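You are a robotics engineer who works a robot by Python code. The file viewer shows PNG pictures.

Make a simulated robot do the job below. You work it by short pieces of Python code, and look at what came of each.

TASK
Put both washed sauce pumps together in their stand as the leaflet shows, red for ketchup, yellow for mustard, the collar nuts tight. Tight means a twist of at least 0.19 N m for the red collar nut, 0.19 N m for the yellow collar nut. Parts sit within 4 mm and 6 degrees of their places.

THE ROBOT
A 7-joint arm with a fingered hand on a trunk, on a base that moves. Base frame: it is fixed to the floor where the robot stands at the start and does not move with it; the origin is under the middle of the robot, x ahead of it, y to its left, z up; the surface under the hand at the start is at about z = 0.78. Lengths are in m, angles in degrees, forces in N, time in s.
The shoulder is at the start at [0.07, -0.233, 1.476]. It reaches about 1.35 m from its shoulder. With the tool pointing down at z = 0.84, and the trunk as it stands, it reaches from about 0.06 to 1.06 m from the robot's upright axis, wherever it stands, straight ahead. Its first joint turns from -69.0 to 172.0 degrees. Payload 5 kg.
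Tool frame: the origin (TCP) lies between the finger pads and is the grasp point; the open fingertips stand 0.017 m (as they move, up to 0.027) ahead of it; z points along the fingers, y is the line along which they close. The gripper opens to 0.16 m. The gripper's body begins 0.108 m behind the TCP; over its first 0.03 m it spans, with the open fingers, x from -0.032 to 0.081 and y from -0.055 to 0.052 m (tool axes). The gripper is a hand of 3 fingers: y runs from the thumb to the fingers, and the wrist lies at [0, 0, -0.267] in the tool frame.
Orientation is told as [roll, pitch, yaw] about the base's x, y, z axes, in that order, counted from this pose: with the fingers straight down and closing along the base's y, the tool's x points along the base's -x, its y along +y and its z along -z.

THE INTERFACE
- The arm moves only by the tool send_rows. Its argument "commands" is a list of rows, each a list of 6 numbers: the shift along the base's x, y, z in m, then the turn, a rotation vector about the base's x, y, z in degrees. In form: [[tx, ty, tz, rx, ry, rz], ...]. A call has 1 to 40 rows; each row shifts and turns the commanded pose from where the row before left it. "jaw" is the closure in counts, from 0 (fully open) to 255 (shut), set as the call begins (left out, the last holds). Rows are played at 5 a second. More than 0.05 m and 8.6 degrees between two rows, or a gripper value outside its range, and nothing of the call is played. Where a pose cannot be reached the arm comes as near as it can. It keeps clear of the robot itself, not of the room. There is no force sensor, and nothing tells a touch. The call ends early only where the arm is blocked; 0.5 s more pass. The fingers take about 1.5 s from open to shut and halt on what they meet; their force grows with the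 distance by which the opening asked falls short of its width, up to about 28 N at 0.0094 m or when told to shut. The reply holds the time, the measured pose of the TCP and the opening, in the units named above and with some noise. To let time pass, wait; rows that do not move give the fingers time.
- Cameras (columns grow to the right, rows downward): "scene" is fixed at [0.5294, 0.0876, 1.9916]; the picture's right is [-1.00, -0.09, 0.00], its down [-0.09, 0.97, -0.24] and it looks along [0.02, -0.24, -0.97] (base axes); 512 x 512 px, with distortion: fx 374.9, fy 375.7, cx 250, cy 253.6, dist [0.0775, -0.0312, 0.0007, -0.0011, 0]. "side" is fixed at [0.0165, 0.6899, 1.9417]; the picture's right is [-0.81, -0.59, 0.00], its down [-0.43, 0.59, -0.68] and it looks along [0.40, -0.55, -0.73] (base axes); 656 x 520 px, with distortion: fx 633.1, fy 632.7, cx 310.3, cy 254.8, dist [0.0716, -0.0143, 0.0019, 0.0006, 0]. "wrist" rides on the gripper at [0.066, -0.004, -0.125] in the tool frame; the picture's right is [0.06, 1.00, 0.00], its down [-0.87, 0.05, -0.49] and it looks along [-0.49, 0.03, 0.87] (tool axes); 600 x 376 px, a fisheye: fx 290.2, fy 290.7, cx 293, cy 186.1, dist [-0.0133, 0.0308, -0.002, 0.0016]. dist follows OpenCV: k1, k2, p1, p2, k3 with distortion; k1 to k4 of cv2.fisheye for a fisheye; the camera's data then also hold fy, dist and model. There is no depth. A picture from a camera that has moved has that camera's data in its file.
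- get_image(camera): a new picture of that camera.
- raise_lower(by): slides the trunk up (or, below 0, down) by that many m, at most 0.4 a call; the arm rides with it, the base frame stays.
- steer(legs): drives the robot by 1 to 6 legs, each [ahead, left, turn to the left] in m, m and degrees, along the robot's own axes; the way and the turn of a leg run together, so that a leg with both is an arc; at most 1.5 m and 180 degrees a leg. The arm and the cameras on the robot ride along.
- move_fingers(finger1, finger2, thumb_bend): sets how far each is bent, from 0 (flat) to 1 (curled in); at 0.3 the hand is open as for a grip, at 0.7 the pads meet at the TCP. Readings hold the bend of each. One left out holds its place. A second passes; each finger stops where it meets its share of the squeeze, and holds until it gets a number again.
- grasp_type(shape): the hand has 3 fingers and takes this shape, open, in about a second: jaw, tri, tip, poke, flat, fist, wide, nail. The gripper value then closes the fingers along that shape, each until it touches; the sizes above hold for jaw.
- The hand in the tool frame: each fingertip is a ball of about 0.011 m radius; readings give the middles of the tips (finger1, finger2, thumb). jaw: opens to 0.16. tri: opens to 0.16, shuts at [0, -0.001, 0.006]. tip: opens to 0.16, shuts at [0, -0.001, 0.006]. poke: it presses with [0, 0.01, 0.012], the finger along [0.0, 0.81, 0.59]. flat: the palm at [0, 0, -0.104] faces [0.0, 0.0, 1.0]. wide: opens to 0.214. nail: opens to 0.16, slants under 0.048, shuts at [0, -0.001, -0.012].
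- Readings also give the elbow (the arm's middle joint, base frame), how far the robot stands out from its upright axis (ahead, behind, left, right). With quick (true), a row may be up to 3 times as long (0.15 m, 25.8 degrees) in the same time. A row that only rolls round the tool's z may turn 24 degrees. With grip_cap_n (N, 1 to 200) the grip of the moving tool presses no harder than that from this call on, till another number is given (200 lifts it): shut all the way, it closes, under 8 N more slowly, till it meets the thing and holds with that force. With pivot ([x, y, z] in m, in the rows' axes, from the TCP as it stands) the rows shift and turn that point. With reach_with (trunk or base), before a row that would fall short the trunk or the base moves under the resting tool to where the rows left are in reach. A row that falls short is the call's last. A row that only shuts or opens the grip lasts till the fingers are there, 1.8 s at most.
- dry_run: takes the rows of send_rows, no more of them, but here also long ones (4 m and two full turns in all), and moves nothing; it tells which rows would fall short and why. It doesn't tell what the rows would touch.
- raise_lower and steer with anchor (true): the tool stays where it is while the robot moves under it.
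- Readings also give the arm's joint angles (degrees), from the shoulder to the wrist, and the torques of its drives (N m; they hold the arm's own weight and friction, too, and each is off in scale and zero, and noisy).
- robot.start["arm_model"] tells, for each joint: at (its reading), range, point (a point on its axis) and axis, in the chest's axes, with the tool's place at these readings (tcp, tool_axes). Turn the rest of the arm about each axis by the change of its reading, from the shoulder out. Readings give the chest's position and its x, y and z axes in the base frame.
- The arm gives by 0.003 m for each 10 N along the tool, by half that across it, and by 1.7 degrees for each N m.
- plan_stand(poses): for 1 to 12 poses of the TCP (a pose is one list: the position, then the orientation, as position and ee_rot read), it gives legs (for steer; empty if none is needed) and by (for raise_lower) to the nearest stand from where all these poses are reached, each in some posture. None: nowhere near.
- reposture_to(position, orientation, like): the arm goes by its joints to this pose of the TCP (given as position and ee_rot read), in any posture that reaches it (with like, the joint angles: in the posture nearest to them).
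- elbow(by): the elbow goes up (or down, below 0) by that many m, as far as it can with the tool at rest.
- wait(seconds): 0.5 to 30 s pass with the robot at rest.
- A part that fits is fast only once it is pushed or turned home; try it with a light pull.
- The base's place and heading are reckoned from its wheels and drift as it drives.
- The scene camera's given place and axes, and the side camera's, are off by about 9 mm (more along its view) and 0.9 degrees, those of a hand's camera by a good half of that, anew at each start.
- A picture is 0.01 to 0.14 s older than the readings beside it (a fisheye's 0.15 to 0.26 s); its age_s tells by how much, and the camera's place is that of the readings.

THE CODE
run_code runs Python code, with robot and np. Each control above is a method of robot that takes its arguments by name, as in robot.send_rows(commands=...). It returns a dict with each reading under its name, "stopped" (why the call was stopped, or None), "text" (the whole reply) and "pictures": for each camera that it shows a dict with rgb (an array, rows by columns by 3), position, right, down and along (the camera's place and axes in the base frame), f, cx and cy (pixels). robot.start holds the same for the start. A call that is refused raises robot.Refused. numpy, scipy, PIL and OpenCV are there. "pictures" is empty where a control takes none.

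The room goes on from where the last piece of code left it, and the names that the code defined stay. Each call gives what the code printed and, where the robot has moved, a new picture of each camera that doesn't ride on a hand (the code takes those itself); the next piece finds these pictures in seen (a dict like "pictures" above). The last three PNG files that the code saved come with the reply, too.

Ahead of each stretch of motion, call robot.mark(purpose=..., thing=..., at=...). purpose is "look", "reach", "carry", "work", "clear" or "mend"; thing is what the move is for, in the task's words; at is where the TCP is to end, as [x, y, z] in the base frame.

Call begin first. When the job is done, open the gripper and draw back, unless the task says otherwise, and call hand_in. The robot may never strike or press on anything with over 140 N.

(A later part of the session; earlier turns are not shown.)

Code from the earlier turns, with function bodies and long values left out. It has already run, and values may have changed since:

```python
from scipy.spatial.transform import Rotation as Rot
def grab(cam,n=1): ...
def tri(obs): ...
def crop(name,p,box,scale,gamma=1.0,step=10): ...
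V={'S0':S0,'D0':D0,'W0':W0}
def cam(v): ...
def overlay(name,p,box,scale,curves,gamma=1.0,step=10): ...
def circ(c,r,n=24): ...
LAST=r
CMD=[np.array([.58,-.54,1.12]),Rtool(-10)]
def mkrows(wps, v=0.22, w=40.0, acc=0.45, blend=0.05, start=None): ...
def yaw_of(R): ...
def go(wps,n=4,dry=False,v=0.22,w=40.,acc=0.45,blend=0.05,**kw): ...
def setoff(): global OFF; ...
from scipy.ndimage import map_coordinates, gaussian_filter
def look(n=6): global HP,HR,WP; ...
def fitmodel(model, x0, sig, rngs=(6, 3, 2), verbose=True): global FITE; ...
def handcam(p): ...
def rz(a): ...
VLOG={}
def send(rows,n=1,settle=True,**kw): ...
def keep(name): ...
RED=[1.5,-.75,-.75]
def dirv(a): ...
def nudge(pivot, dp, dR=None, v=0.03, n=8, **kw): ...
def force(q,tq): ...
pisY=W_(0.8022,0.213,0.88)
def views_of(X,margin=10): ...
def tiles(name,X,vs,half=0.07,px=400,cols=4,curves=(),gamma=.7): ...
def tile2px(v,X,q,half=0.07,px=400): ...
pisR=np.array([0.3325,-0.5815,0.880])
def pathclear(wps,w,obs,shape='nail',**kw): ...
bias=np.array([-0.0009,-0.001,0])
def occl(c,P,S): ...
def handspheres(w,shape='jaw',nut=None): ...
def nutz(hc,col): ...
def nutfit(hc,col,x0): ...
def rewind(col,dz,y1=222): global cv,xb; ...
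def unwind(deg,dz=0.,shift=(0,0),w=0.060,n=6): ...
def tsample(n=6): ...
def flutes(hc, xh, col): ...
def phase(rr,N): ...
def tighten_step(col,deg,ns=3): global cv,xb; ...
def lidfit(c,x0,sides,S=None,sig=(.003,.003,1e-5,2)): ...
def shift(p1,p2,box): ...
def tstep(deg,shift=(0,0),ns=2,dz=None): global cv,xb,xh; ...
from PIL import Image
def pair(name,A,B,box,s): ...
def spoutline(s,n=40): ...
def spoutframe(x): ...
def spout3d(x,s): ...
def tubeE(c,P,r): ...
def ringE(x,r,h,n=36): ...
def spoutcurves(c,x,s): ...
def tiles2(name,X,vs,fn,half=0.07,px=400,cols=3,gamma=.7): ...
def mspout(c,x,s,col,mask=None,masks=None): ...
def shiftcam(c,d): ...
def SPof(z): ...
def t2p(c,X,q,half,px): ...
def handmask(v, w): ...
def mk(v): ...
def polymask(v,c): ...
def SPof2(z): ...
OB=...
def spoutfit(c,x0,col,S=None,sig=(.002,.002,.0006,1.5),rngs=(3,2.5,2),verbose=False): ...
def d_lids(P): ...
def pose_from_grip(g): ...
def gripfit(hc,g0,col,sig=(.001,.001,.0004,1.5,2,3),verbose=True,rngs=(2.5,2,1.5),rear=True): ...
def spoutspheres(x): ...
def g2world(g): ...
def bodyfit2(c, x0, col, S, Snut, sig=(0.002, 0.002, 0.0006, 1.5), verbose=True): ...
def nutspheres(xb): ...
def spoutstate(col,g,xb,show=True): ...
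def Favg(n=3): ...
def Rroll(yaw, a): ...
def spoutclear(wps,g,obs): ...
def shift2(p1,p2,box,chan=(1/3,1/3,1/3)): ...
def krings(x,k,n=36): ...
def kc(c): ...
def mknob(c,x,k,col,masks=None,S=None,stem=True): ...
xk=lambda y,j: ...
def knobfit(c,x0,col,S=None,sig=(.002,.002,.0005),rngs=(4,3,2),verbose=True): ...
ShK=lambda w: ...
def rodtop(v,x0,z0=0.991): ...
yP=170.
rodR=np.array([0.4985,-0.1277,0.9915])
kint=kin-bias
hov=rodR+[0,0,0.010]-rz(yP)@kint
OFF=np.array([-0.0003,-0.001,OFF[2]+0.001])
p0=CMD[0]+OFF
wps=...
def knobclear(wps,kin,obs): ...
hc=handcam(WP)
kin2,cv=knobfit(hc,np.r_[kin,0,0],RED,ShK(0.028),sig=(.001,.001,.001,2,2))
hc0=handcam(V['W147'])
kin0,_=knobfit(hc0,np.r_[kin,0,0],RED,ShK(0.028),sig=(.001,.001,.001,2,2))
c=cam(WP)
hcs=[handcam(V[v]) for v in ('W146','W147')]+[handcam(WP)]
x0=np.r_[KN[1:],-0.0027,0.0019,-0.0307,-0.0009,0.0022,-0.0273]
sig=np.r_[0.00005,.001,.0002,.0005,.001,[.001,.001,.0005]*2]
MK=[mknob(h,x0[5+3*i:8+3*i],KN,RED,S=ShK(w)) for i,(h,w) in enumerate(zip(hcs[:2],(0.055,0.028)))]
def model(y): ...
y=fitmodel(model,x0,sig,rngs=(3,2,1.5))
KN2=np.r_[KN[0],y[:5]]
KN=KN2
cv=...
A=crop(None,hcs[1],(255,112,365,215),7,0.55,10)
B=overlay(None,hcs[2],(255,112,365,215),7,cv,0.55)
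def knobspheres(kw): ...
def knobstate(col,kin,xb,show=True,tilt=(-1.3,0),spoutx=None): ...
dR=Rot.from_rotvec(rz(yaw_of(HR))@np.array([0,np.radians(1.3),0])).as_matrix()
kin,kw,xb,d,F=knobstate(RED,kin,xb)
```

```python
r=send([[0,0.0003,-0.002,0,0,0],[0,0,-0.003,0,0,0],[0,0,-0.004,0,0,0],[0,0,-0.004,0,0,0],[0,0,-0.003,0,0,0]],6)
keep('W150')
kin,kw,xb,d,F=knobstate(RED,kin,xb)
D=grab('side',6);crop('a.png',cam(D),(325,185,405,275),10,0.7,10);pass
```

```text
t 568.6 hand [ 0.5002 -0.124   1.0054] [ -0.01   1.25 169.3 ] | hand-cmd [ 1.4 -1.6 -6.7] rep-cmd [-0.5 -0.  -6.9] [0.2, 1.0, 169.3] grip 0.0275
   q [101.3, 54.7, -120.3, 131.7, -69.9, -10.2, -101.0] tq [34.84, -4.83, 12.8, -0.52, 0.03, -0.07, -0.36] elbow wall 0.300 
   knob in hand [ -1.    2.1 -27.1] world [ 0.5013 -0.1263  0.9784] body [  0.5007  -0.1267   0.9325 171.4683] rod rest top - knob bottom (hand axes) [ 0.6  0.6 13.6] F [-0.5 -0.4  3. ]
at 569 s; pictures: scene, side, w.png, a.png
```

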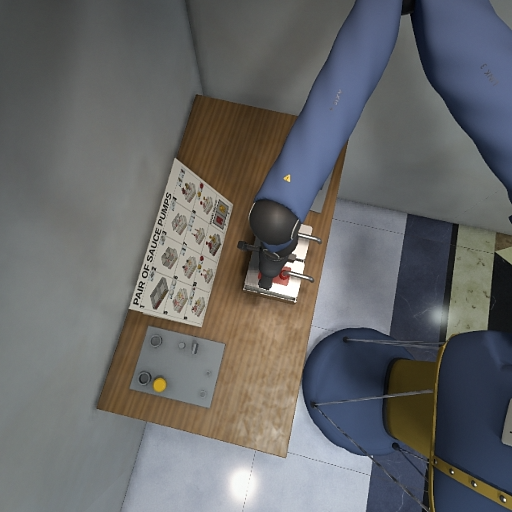

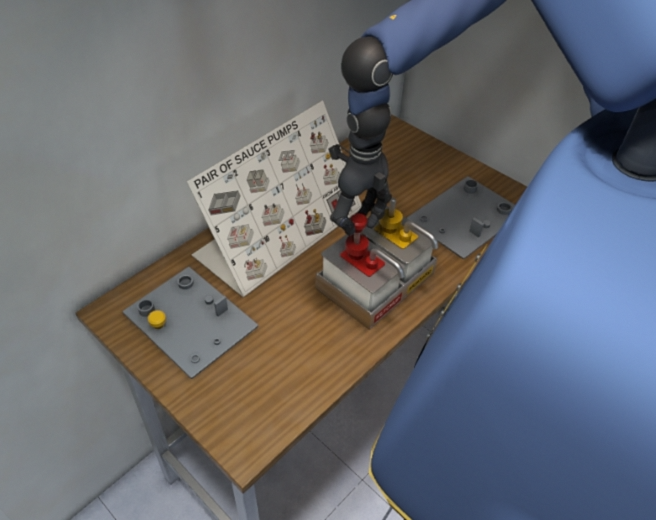

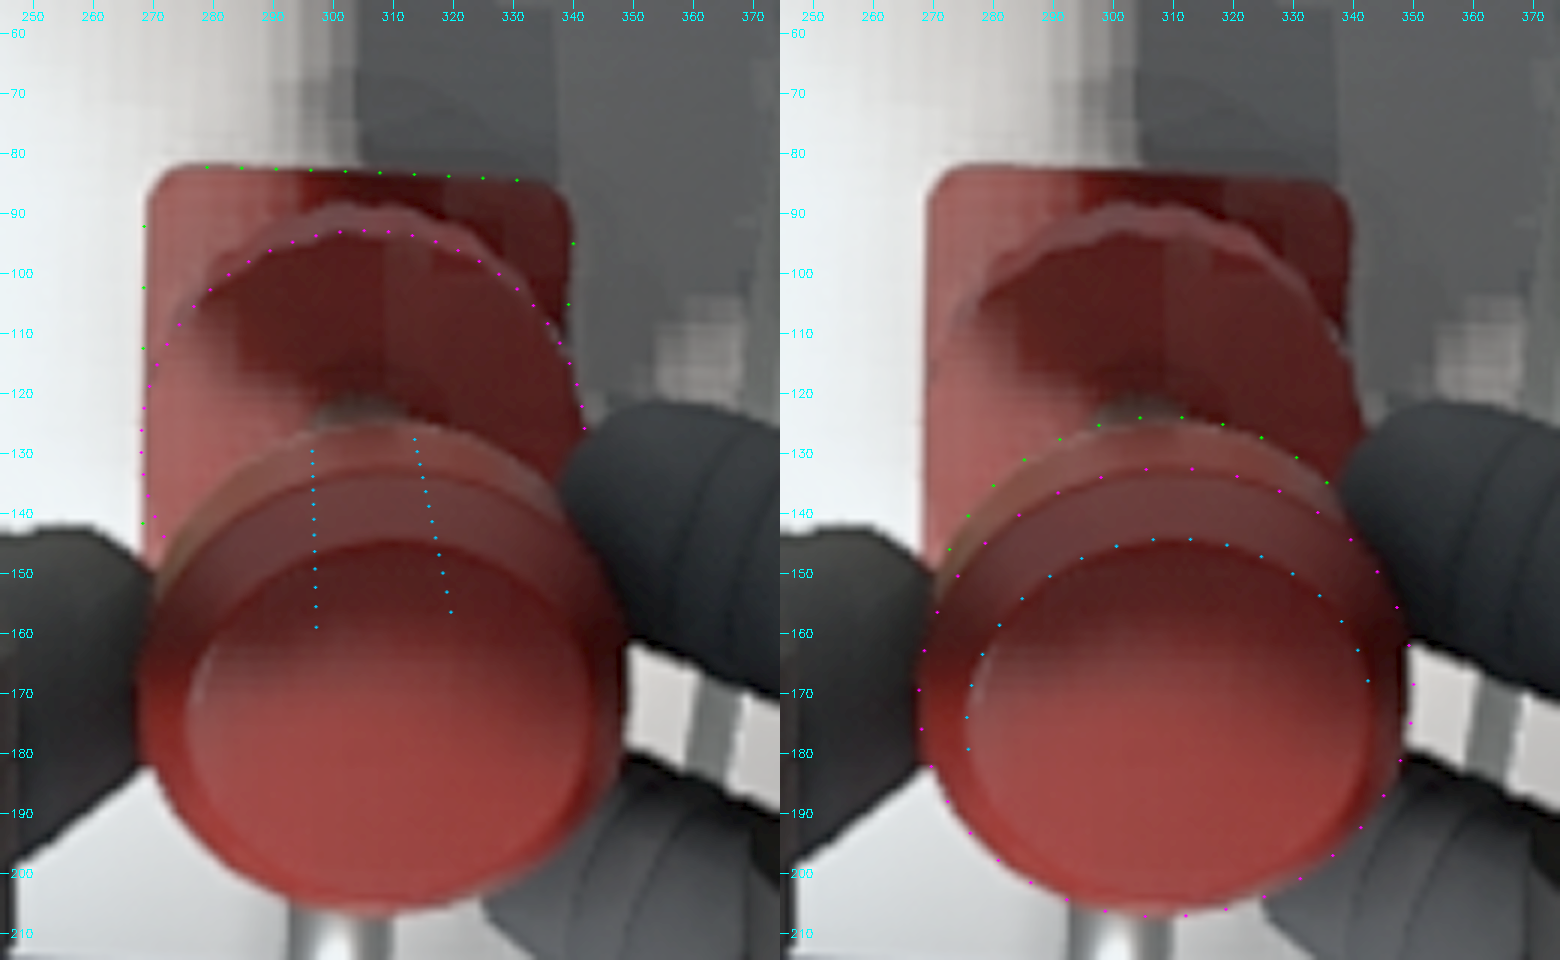

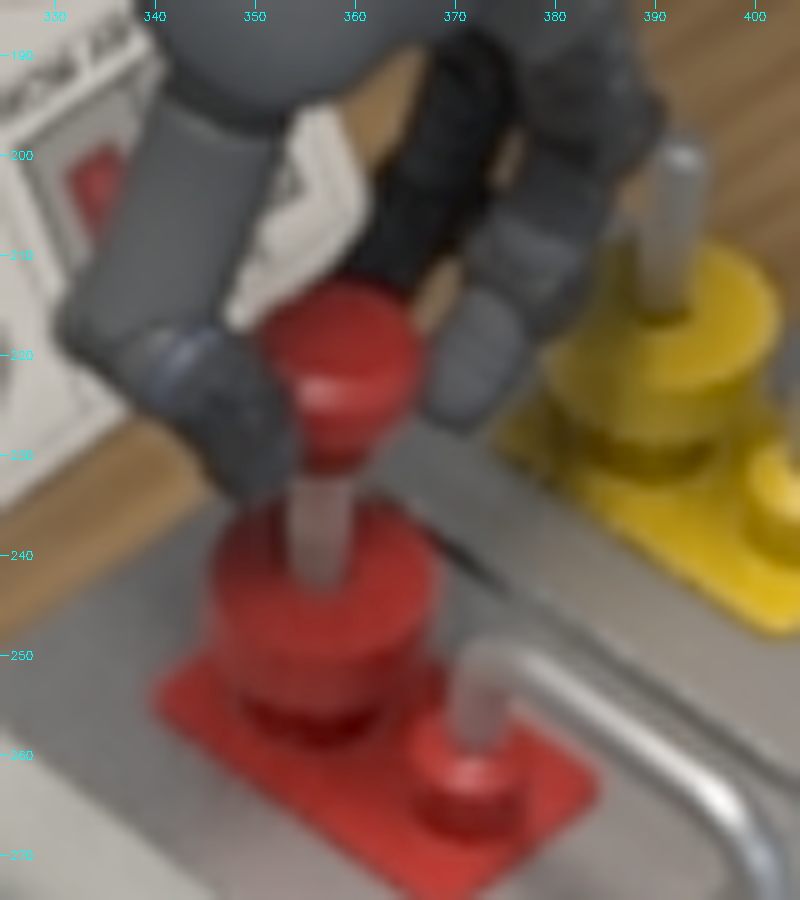

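```python
robot.mark(purpose="work",thing="red knob",at=[0.5,-0.124,0.975])
for k,dz in enumerate([0.010,0.008,0.007]):
    r=send([[0,0,-dz/3,0,0,0]]*3,4)
    keep('W151_%d'%k)
    kin,kw,xb,d,F=knobstate(RED,kin,xb)
    if F[2]>13: break
```

```text
t 570.2 hand [ 0.4997 -0.1233  1.0028] [  0.29   1.31 169.38] | hand-cmd [ 0.9 -1.   0.8] rep-cmd [-1.1 -0.   0.8] [0.3, 1.2, 169.4] grip 0.0285
   q [100.8, 54.6, -120.3, 131.4, -69.8, -10.6, -101.2] tq [26.17, -5.45, 7.32, -2.06, 0.63, -0.12, -0.19] elbow wall 0.300 
   knob in hand [ -1.5   1.7 -25.5] world [ 0.5014 -0.1256  0.9774] body [  0.5004  -0.1263   0.9327 171.1947] rod rest top - knob bottom (hand axes) [ 0.9  0.9 14.8] F [-1.7 -1.6 22.2]
at 570 s; pictures: scene, side, w.png
```

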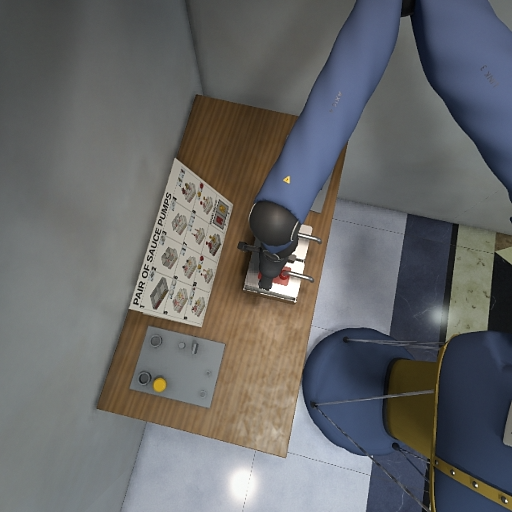

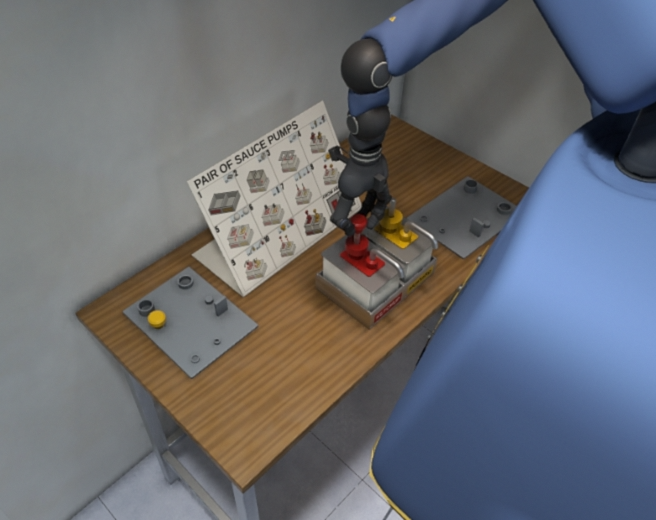

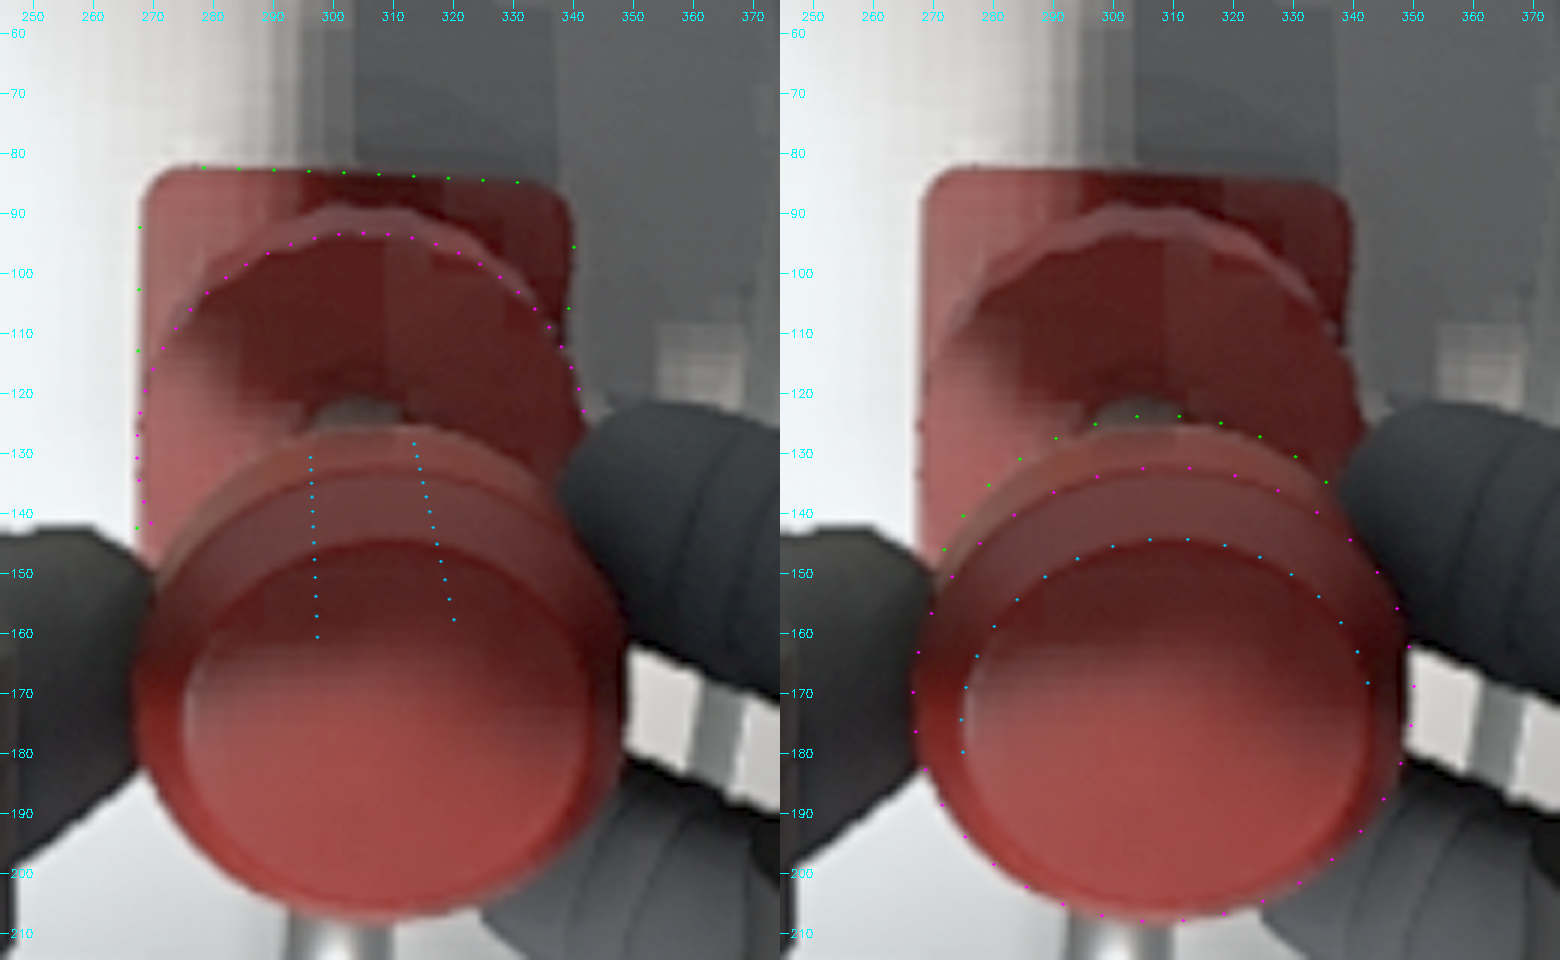

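```python
Db=grab('side',6)
r=send([[0,0,0.003,0,0,0],[0,0,0.004,0,0,0],[0,0,0.003,0,0,0],[0,0,0.002,0,0,0]],6)
keep('W152')
kin,kw,xb,d,F=knobstate(RED,kin,xb)
Da=grab('side',6)
print('front',shift2(Db,Da,(360,266,378,281),RED),'rear',shift2(Db,Da,(337,248,350,264),RED),'spout tip',shift2(Db,Da,(394,262,408,282)),'knob',shift2(Db,Da,(352,208,366,218),RED))
pair('a.png',Db,Da,(325,195,425,295),7)
```

```text
t 571.8 hand [ 0.4981 -0.1237  1.0086] [  0.13   1.15 169.38] | hand-cmd [-0.7 -1.3 -5.5] rep-cmd [-0.9 -2.5 -4.2] [0.2, 1.0, 169.3] grip 0.0284
   q [101.9, 54.7, -120.6, 132.0, -69.9, -9.9, -100.8] tq [34.36, -5.12, 13.94, -0.83, 0.09, -0.1, -0.28] elbow wall 0.297 
   knob in hand [ -1.5   1.9 -26.1] world [ 0.4998 -0.126   0.9825] body [  0.4998  -0.1259   0.9327 171.5742] rod rest top - knob bottom (hand axes) [ 0.  -0.1  9.6] F [-0.7 -0.5  2.6]
front [ 0.   -0.02] rear [-0.05 -0.1 ] spout tip [ 0.01 -0.01] knob [ 0.89 -1.49]
at 572 s; pictures: scene, side, w.png, a.png
```

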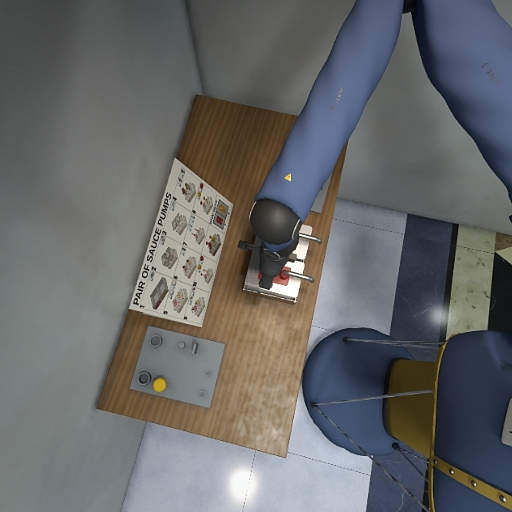

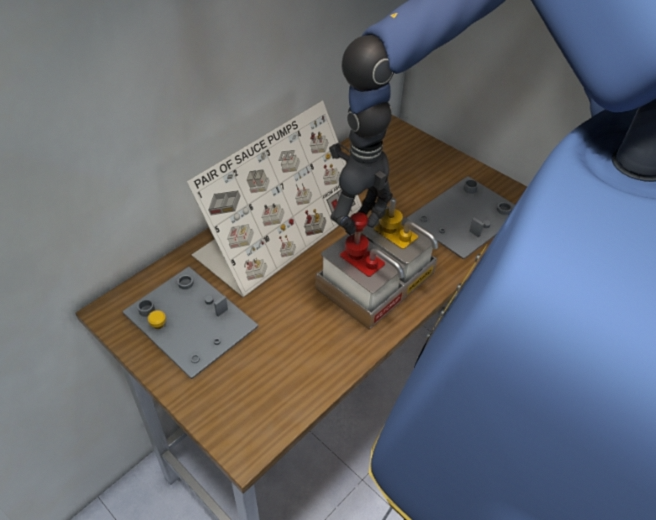

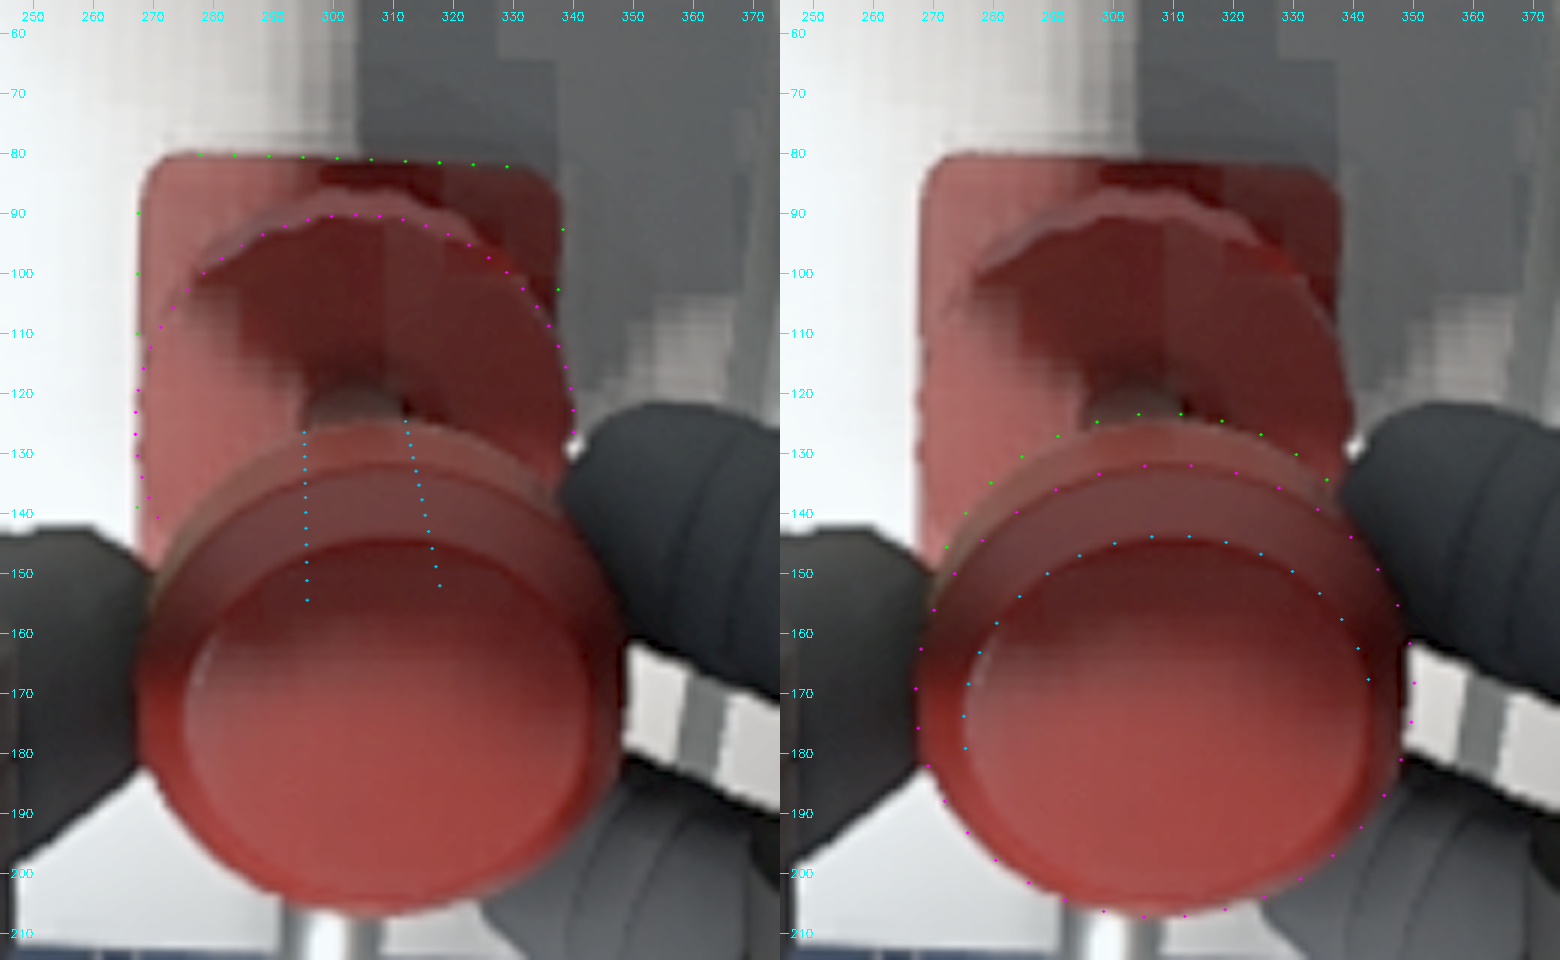

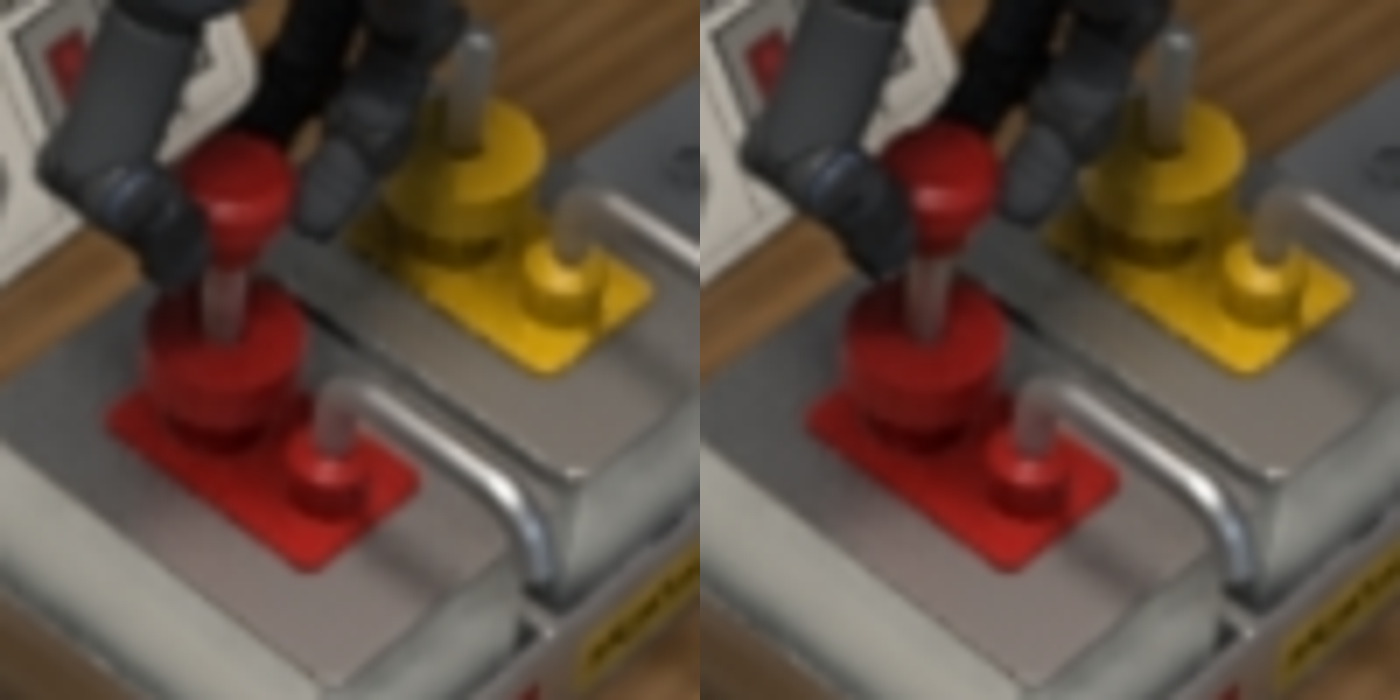

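```python
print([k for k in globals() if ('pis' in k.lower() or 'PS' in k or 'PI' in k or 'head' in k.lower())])
Xb=np.array([0.499,-0.127,0.93])
vs=[v for v in V if v[0]=='W' and v[1:].split('_')[0].isdigit() and 68<=int(v[1:].split('_')[0])<=92]
for v in vs: print(v,VLOG[v][0].round(3),np.round(VLOG[v][1]),end=' | ')
```

```text
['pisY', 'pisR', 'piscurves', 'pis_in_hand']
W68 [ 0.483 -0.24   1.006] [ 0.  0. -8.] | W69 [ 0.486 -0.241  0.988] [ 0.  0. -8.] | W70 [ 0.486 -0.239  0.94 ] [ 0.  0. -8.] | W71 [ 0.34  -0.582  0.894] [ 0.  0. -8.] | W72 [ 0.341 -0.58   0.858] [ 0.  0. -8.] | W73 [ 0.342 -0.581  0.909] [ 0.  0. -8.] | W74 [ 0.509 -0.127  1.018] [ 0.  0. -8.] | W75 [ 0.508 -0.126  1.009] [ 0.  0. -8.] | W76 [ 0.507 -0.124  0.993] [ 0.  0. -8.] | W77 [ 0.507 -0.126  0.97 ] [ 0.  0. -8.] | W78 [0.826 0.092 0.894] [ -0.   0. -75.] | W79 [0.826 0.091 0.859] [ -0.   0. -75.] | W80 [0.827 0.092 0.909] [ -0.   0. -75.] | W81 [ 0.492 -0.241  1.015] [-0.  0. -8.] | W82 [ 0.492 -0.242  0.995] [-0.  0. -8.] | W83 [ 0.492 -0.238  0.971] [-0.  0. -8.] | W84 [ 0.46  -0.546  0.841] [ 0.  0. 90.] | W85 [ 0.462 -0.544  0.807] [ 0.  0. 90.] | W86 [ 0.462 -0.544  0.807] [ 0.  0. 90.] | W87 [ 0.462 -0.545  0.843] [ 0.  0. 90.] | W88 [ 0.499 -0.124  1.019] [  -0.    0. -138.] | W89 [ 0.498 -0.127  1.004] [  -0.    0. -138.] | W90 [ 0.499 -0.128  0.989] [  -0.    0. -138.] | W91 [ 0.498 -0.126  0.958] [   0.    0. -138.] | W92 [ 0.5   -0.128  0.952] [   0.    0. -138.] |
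at 572 s; pictures: none, as the robot has not moved
```

```python
print(pisY,pisR)
tiles('a.png',np.array([0.499,-0.127,0.935]),['W74','W76','W77','W88','W89','W90'],half=0.045,px=480,cols=3,curves=[circ([0.499,-0.127,0.932],0.018,36)])
tiles('b.png',np.r_[pisR[:2],0.815],['W71','W72','W73']+[v for v in views_of(np.r_[pisR[:2],0.815]) if v in ('W31','W32','W36','W56','W57','W58','W59','W60','W61','W26','W27')][:6],half=0.05,px=450,cols=3)
```

```text
[0.824  0.0993 0.88  ] [ 0.3325 -0.5815  0.88  ]
at 572 s; pictures: a.png, b.png
```

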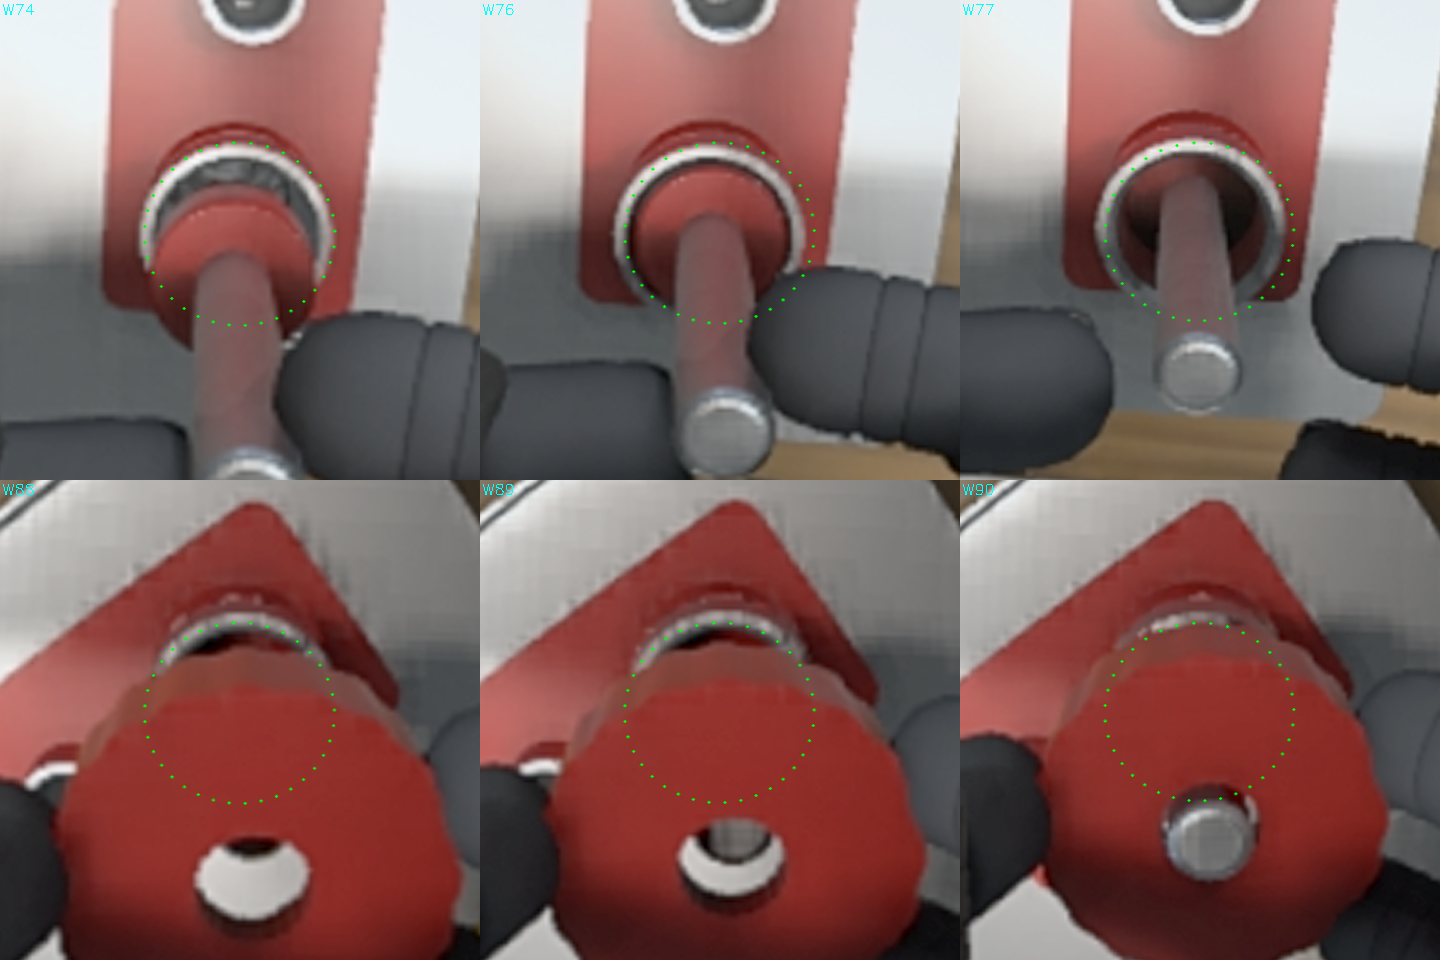

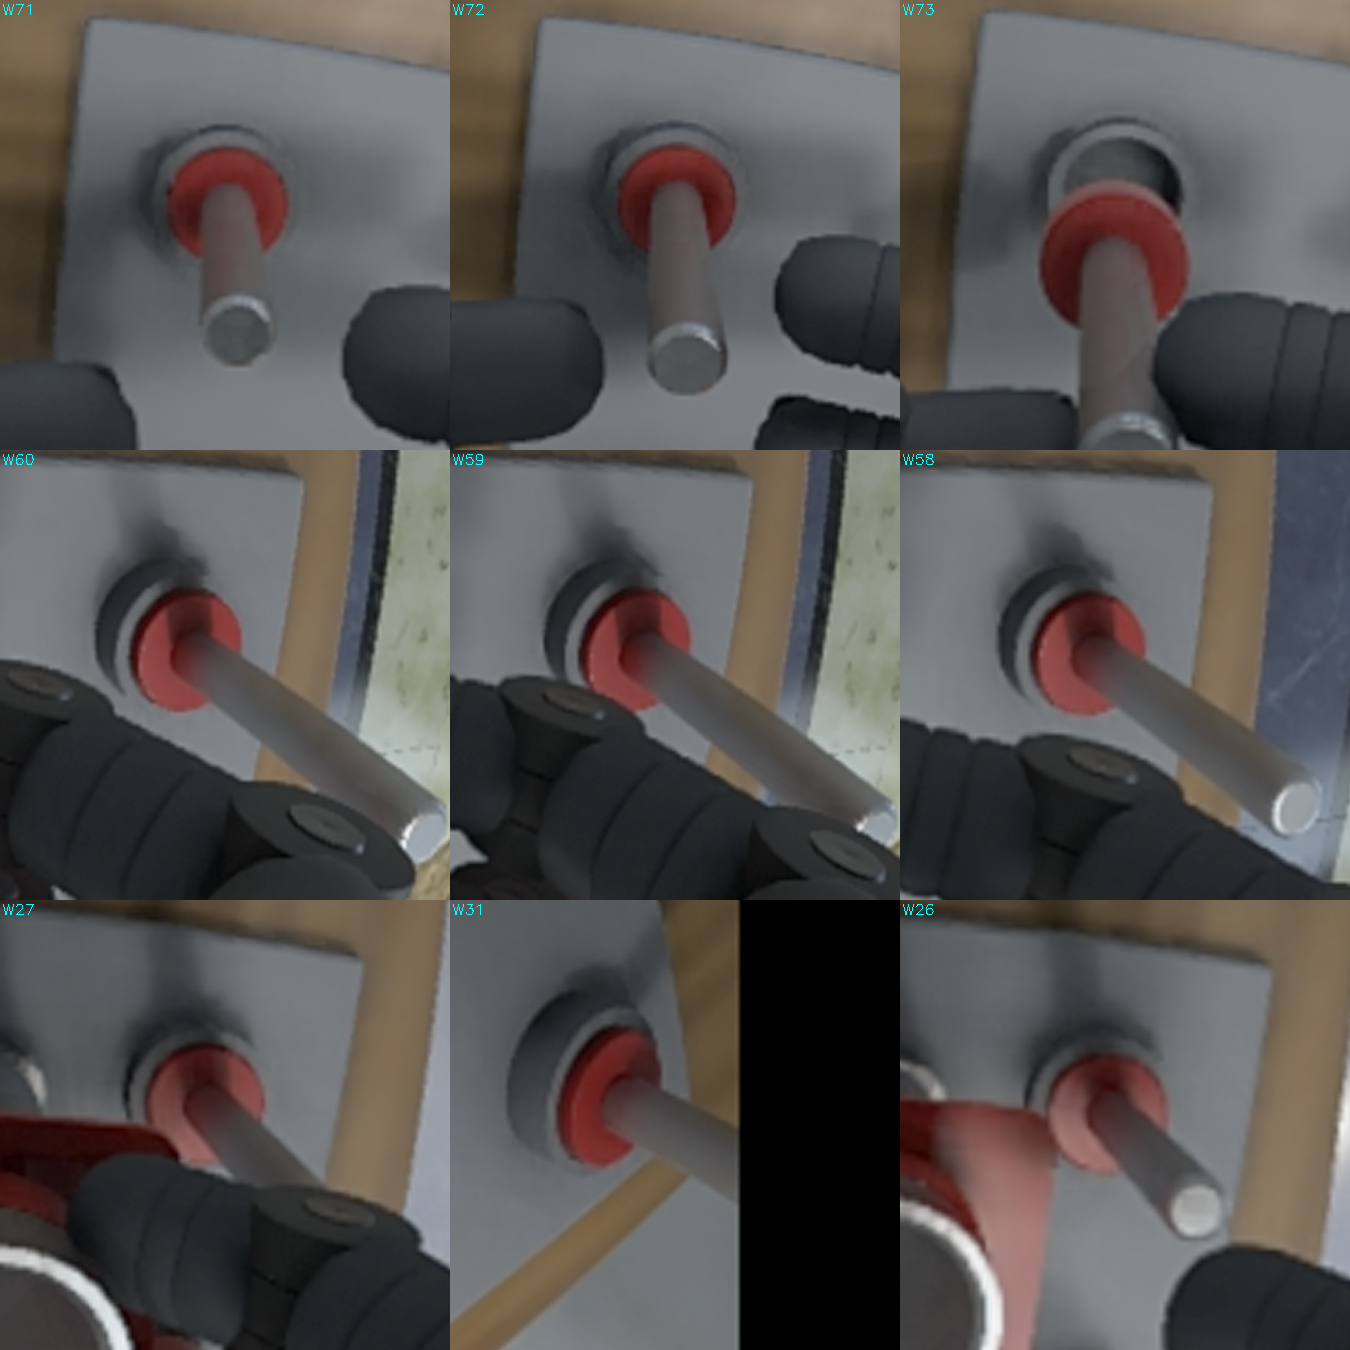

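```python
vs=['W71','W72','W60','W58','W59','W27'];cs6=[cam(v) for v in vs]
Xp=np.r_[pisR[:2],0.815]
print(tri([(cam('W71'),tile2px('W71',Xp,(238,333),0.05,450)),(cam('W72'),tile2px('W72',Xp,(688-450,362),0.05,450)),(cam('W58'),tile2px('W58',Xp,(1296-900,808-450),0.05,450)),(cam('W26'),tile2px('W26',Xp,(1197-900,1208-900),0.05,450))]))
print(tri([(cam('W71'),tile2px('W71',Xp,(229,205),0.05,450)),(cam('W72'),tile2px('W72',Xp,(677-450,204),0.05,450)),(cam('W58'),tile2px('W58',Xp,(1091-900,654-450),0.05,450)),(cam('W60'),tile2px('W60',Xp,(189,651-450),0.05,450)),(cam('W31'),tile2px('W31',Xp,(615-450,1100-900),0.05,450))]))
```

```text
(array([ 0.3329, -0.5805,  0.8788]), [0.0, 0.0001, 0.0002, 0.0002])
(array([ 0.3323, -0.5806,  0.7991]), [0.0005, 0.0002, 0.0007, 0.0002, 0.0005])
at 572 s; pictures: none, as the robot has not moved
```

```python
r=send([[0,0,0.003,0,0,0],[0,0,0.005,0,0,0],[0,0,0.005,0,0,0],[0,0,0.003,0,0,0],[0,0,0.002,0,0,0]],6)
keep('W153')
kin,kw,xb,d,F=knobstate(RED,kin,xb)
Da=grab('side',6)
print('front',shift2(Db,Da,(360,266,378,281),RED),'rear',shift2(Db,Da,(337,248,350,264),RED),'spout tip',shift2(Db,Da,(394,262,408,282)))
pair('a.png',Db,Da,(325,195,425,295),7)
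```

```text
t 573.6 hand [ 0.5    -0.1239  1.0241] [  0.08   1.1  169.41] | hand-cmd [ 1.2 -1.5 -8. ] rep-cmd [-0.7 -1.1 -8.7] [0.1, 1.0, 169.3] grip 0.0285
   q [103.1, 55.0, -119.7, 132.6, -71.1, -8.3, -100.2] tq [36.31, -5.09, 14.98, -1.18, 0.04, -0.1, -0.36] elbow wall 0.300 
   knob in hand [ -1.4   1.9 -26.5] world [ 0.5016 -0.1262  0.9976] body [  0.5016  -0.1258   0.9331 171.7954] rod rest top - knob bottom (hand axes) [ 0.1 -0.3 -5. ] F [-0.6 -0.4 -1.1]
front [-0.65 -0.33] rear [-0.75 -0.39] spout tip [-0.32 -0.24]
at 574 s; pictures: scene, side, w.png, a.png
```

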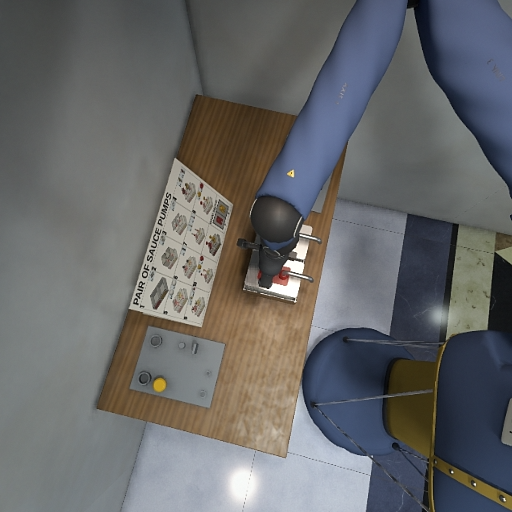

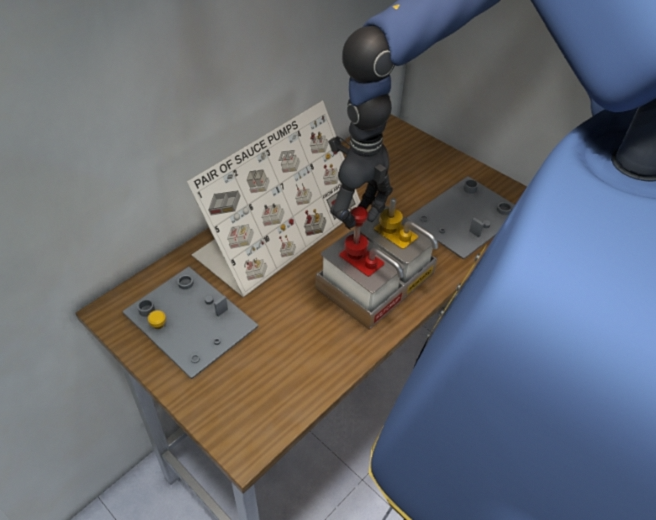

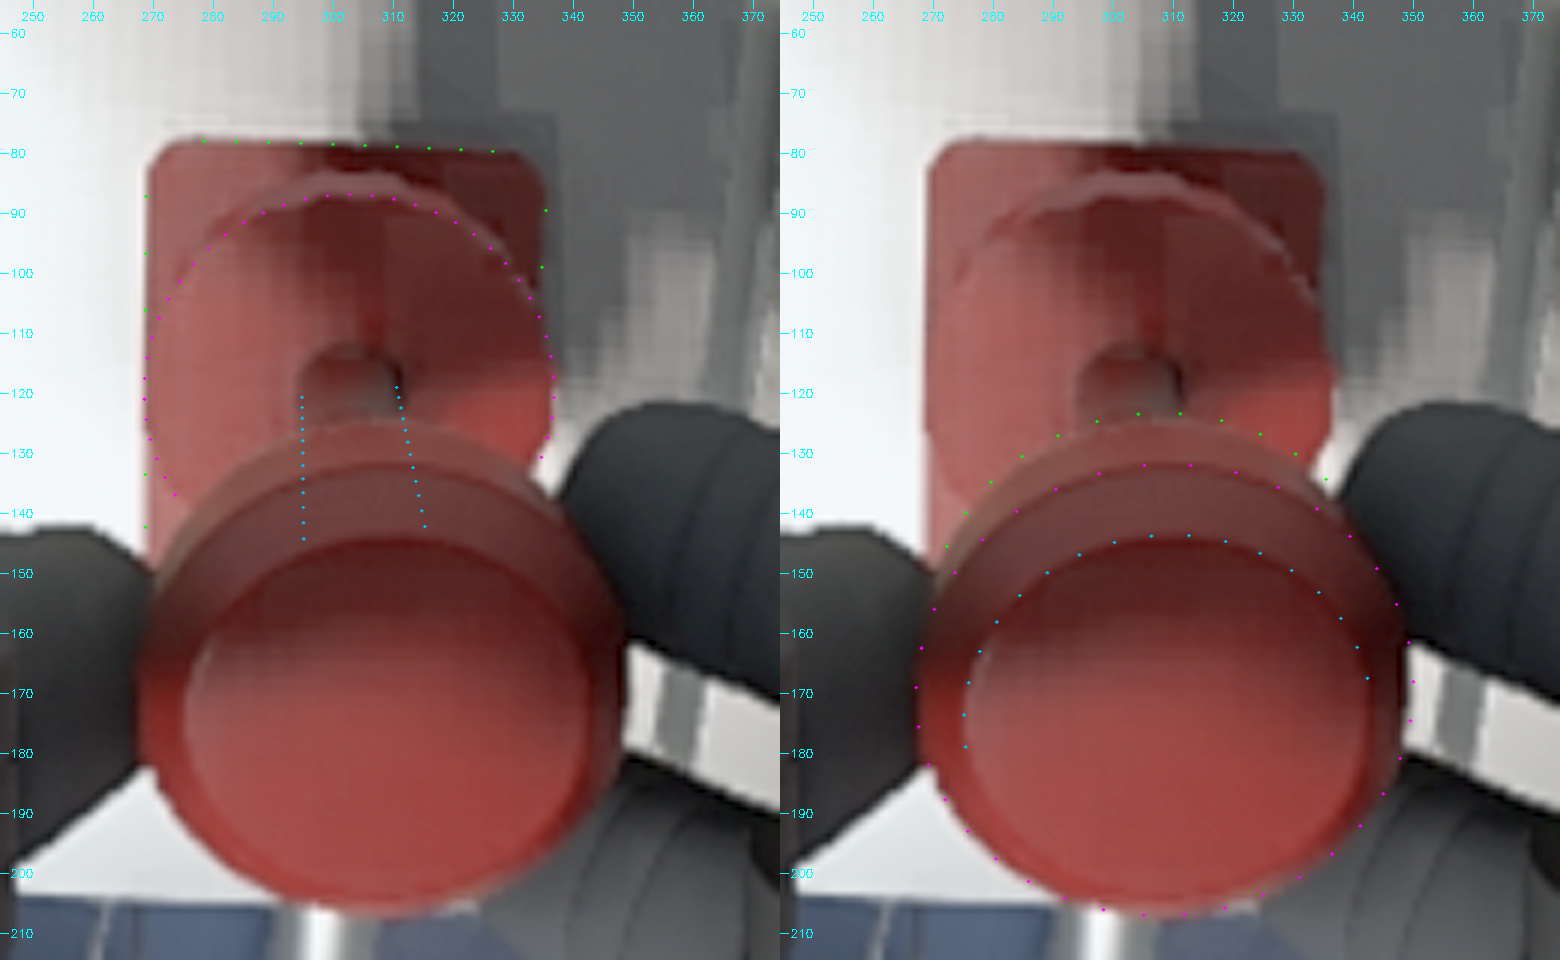

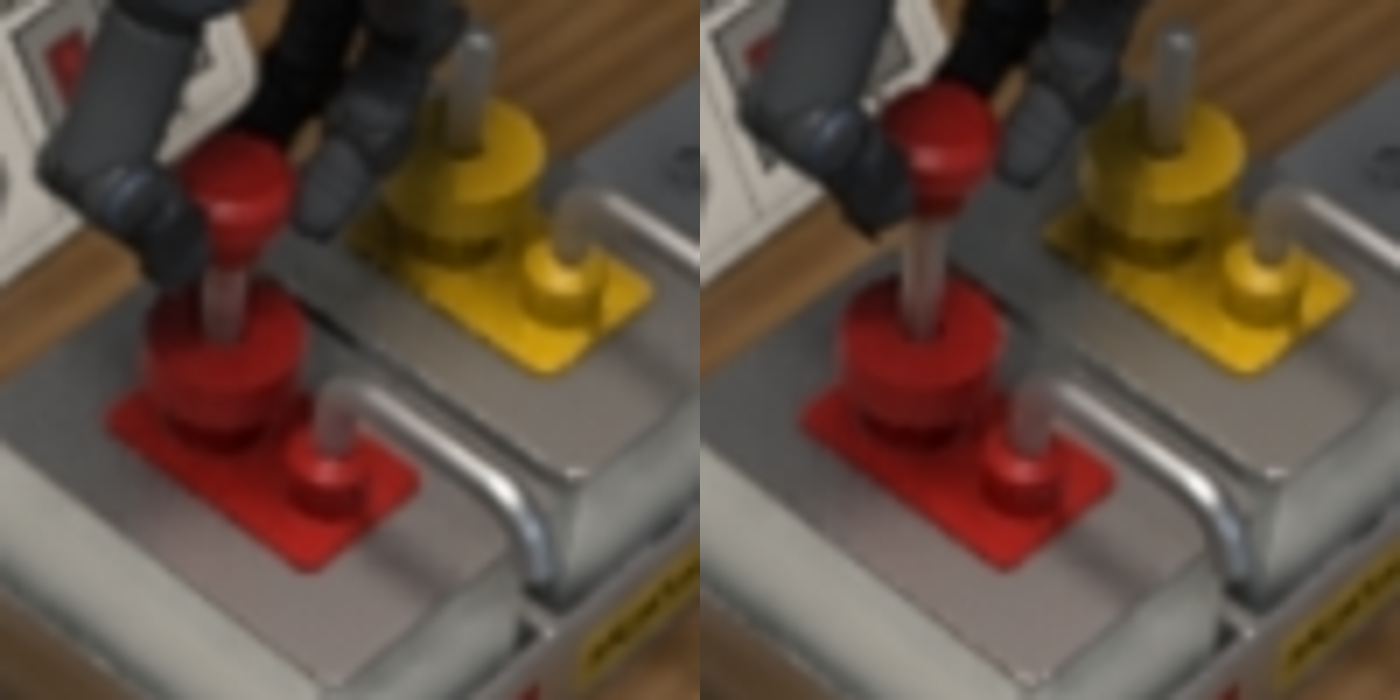

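```python
r=send([[0,0,-0.002,0,0,0],[-0.0003,0,-0.005,0,0,0],[0,0,-0.006,0,0,0],[0,0,-0.005,0,0,0],[0,0,-0.003,0,0,0],[0,0,-0.0012,0,0,0]],6)
keep('W154')
kin,kw,xb,d,F=knobstate(RED,kin,xb)
Dc=grab('side',6)
print('front',shift2(Db,Dc,(360,266,378,281),RED),'rear',shift2(Db,Dc,(337,248,350,264),RED),'spout tip',shift2(Db,Dc,(394,262,408,282)),'knob',shift2(Db,Dc,(352,208,366,218),RED))
```

```text
t 575.5 hand [ 0.4991 -0.1247  1.0035] [  0.02   1.2  169.4 ] | hand-cmd [ 0.5 -2.4 -6.3] rep-cmd [-1.1 -0.6 -4.3] [0.1, 1.1, 169.2] grip 0.0285
   q [101.5, 54.6, -120.9, 131.8, -69.5, -10.3, -101.0] tq [34.37, -4.81, 13.23, -0.4, 0.0, 0.16, -0.36] elbow wall 0.299 
   knob in hand [ -1.3   2.  -26.5] world [ 0.5005 -0.127   0.9771] body [  0.5017  -0.1266   0.9332 172.0167] rod rest top - knob bottom (hand axes) [-1.1 -0.6 15.6] F [ 0.2 -0.6  2.4]
front [-0.67 -0.16] rear [-0.72 -0.21] spout tip [-0.47 -0.2 ] knob [ 0.34 -0.18]
at 576 s; pictures: scene, side, w.png
```

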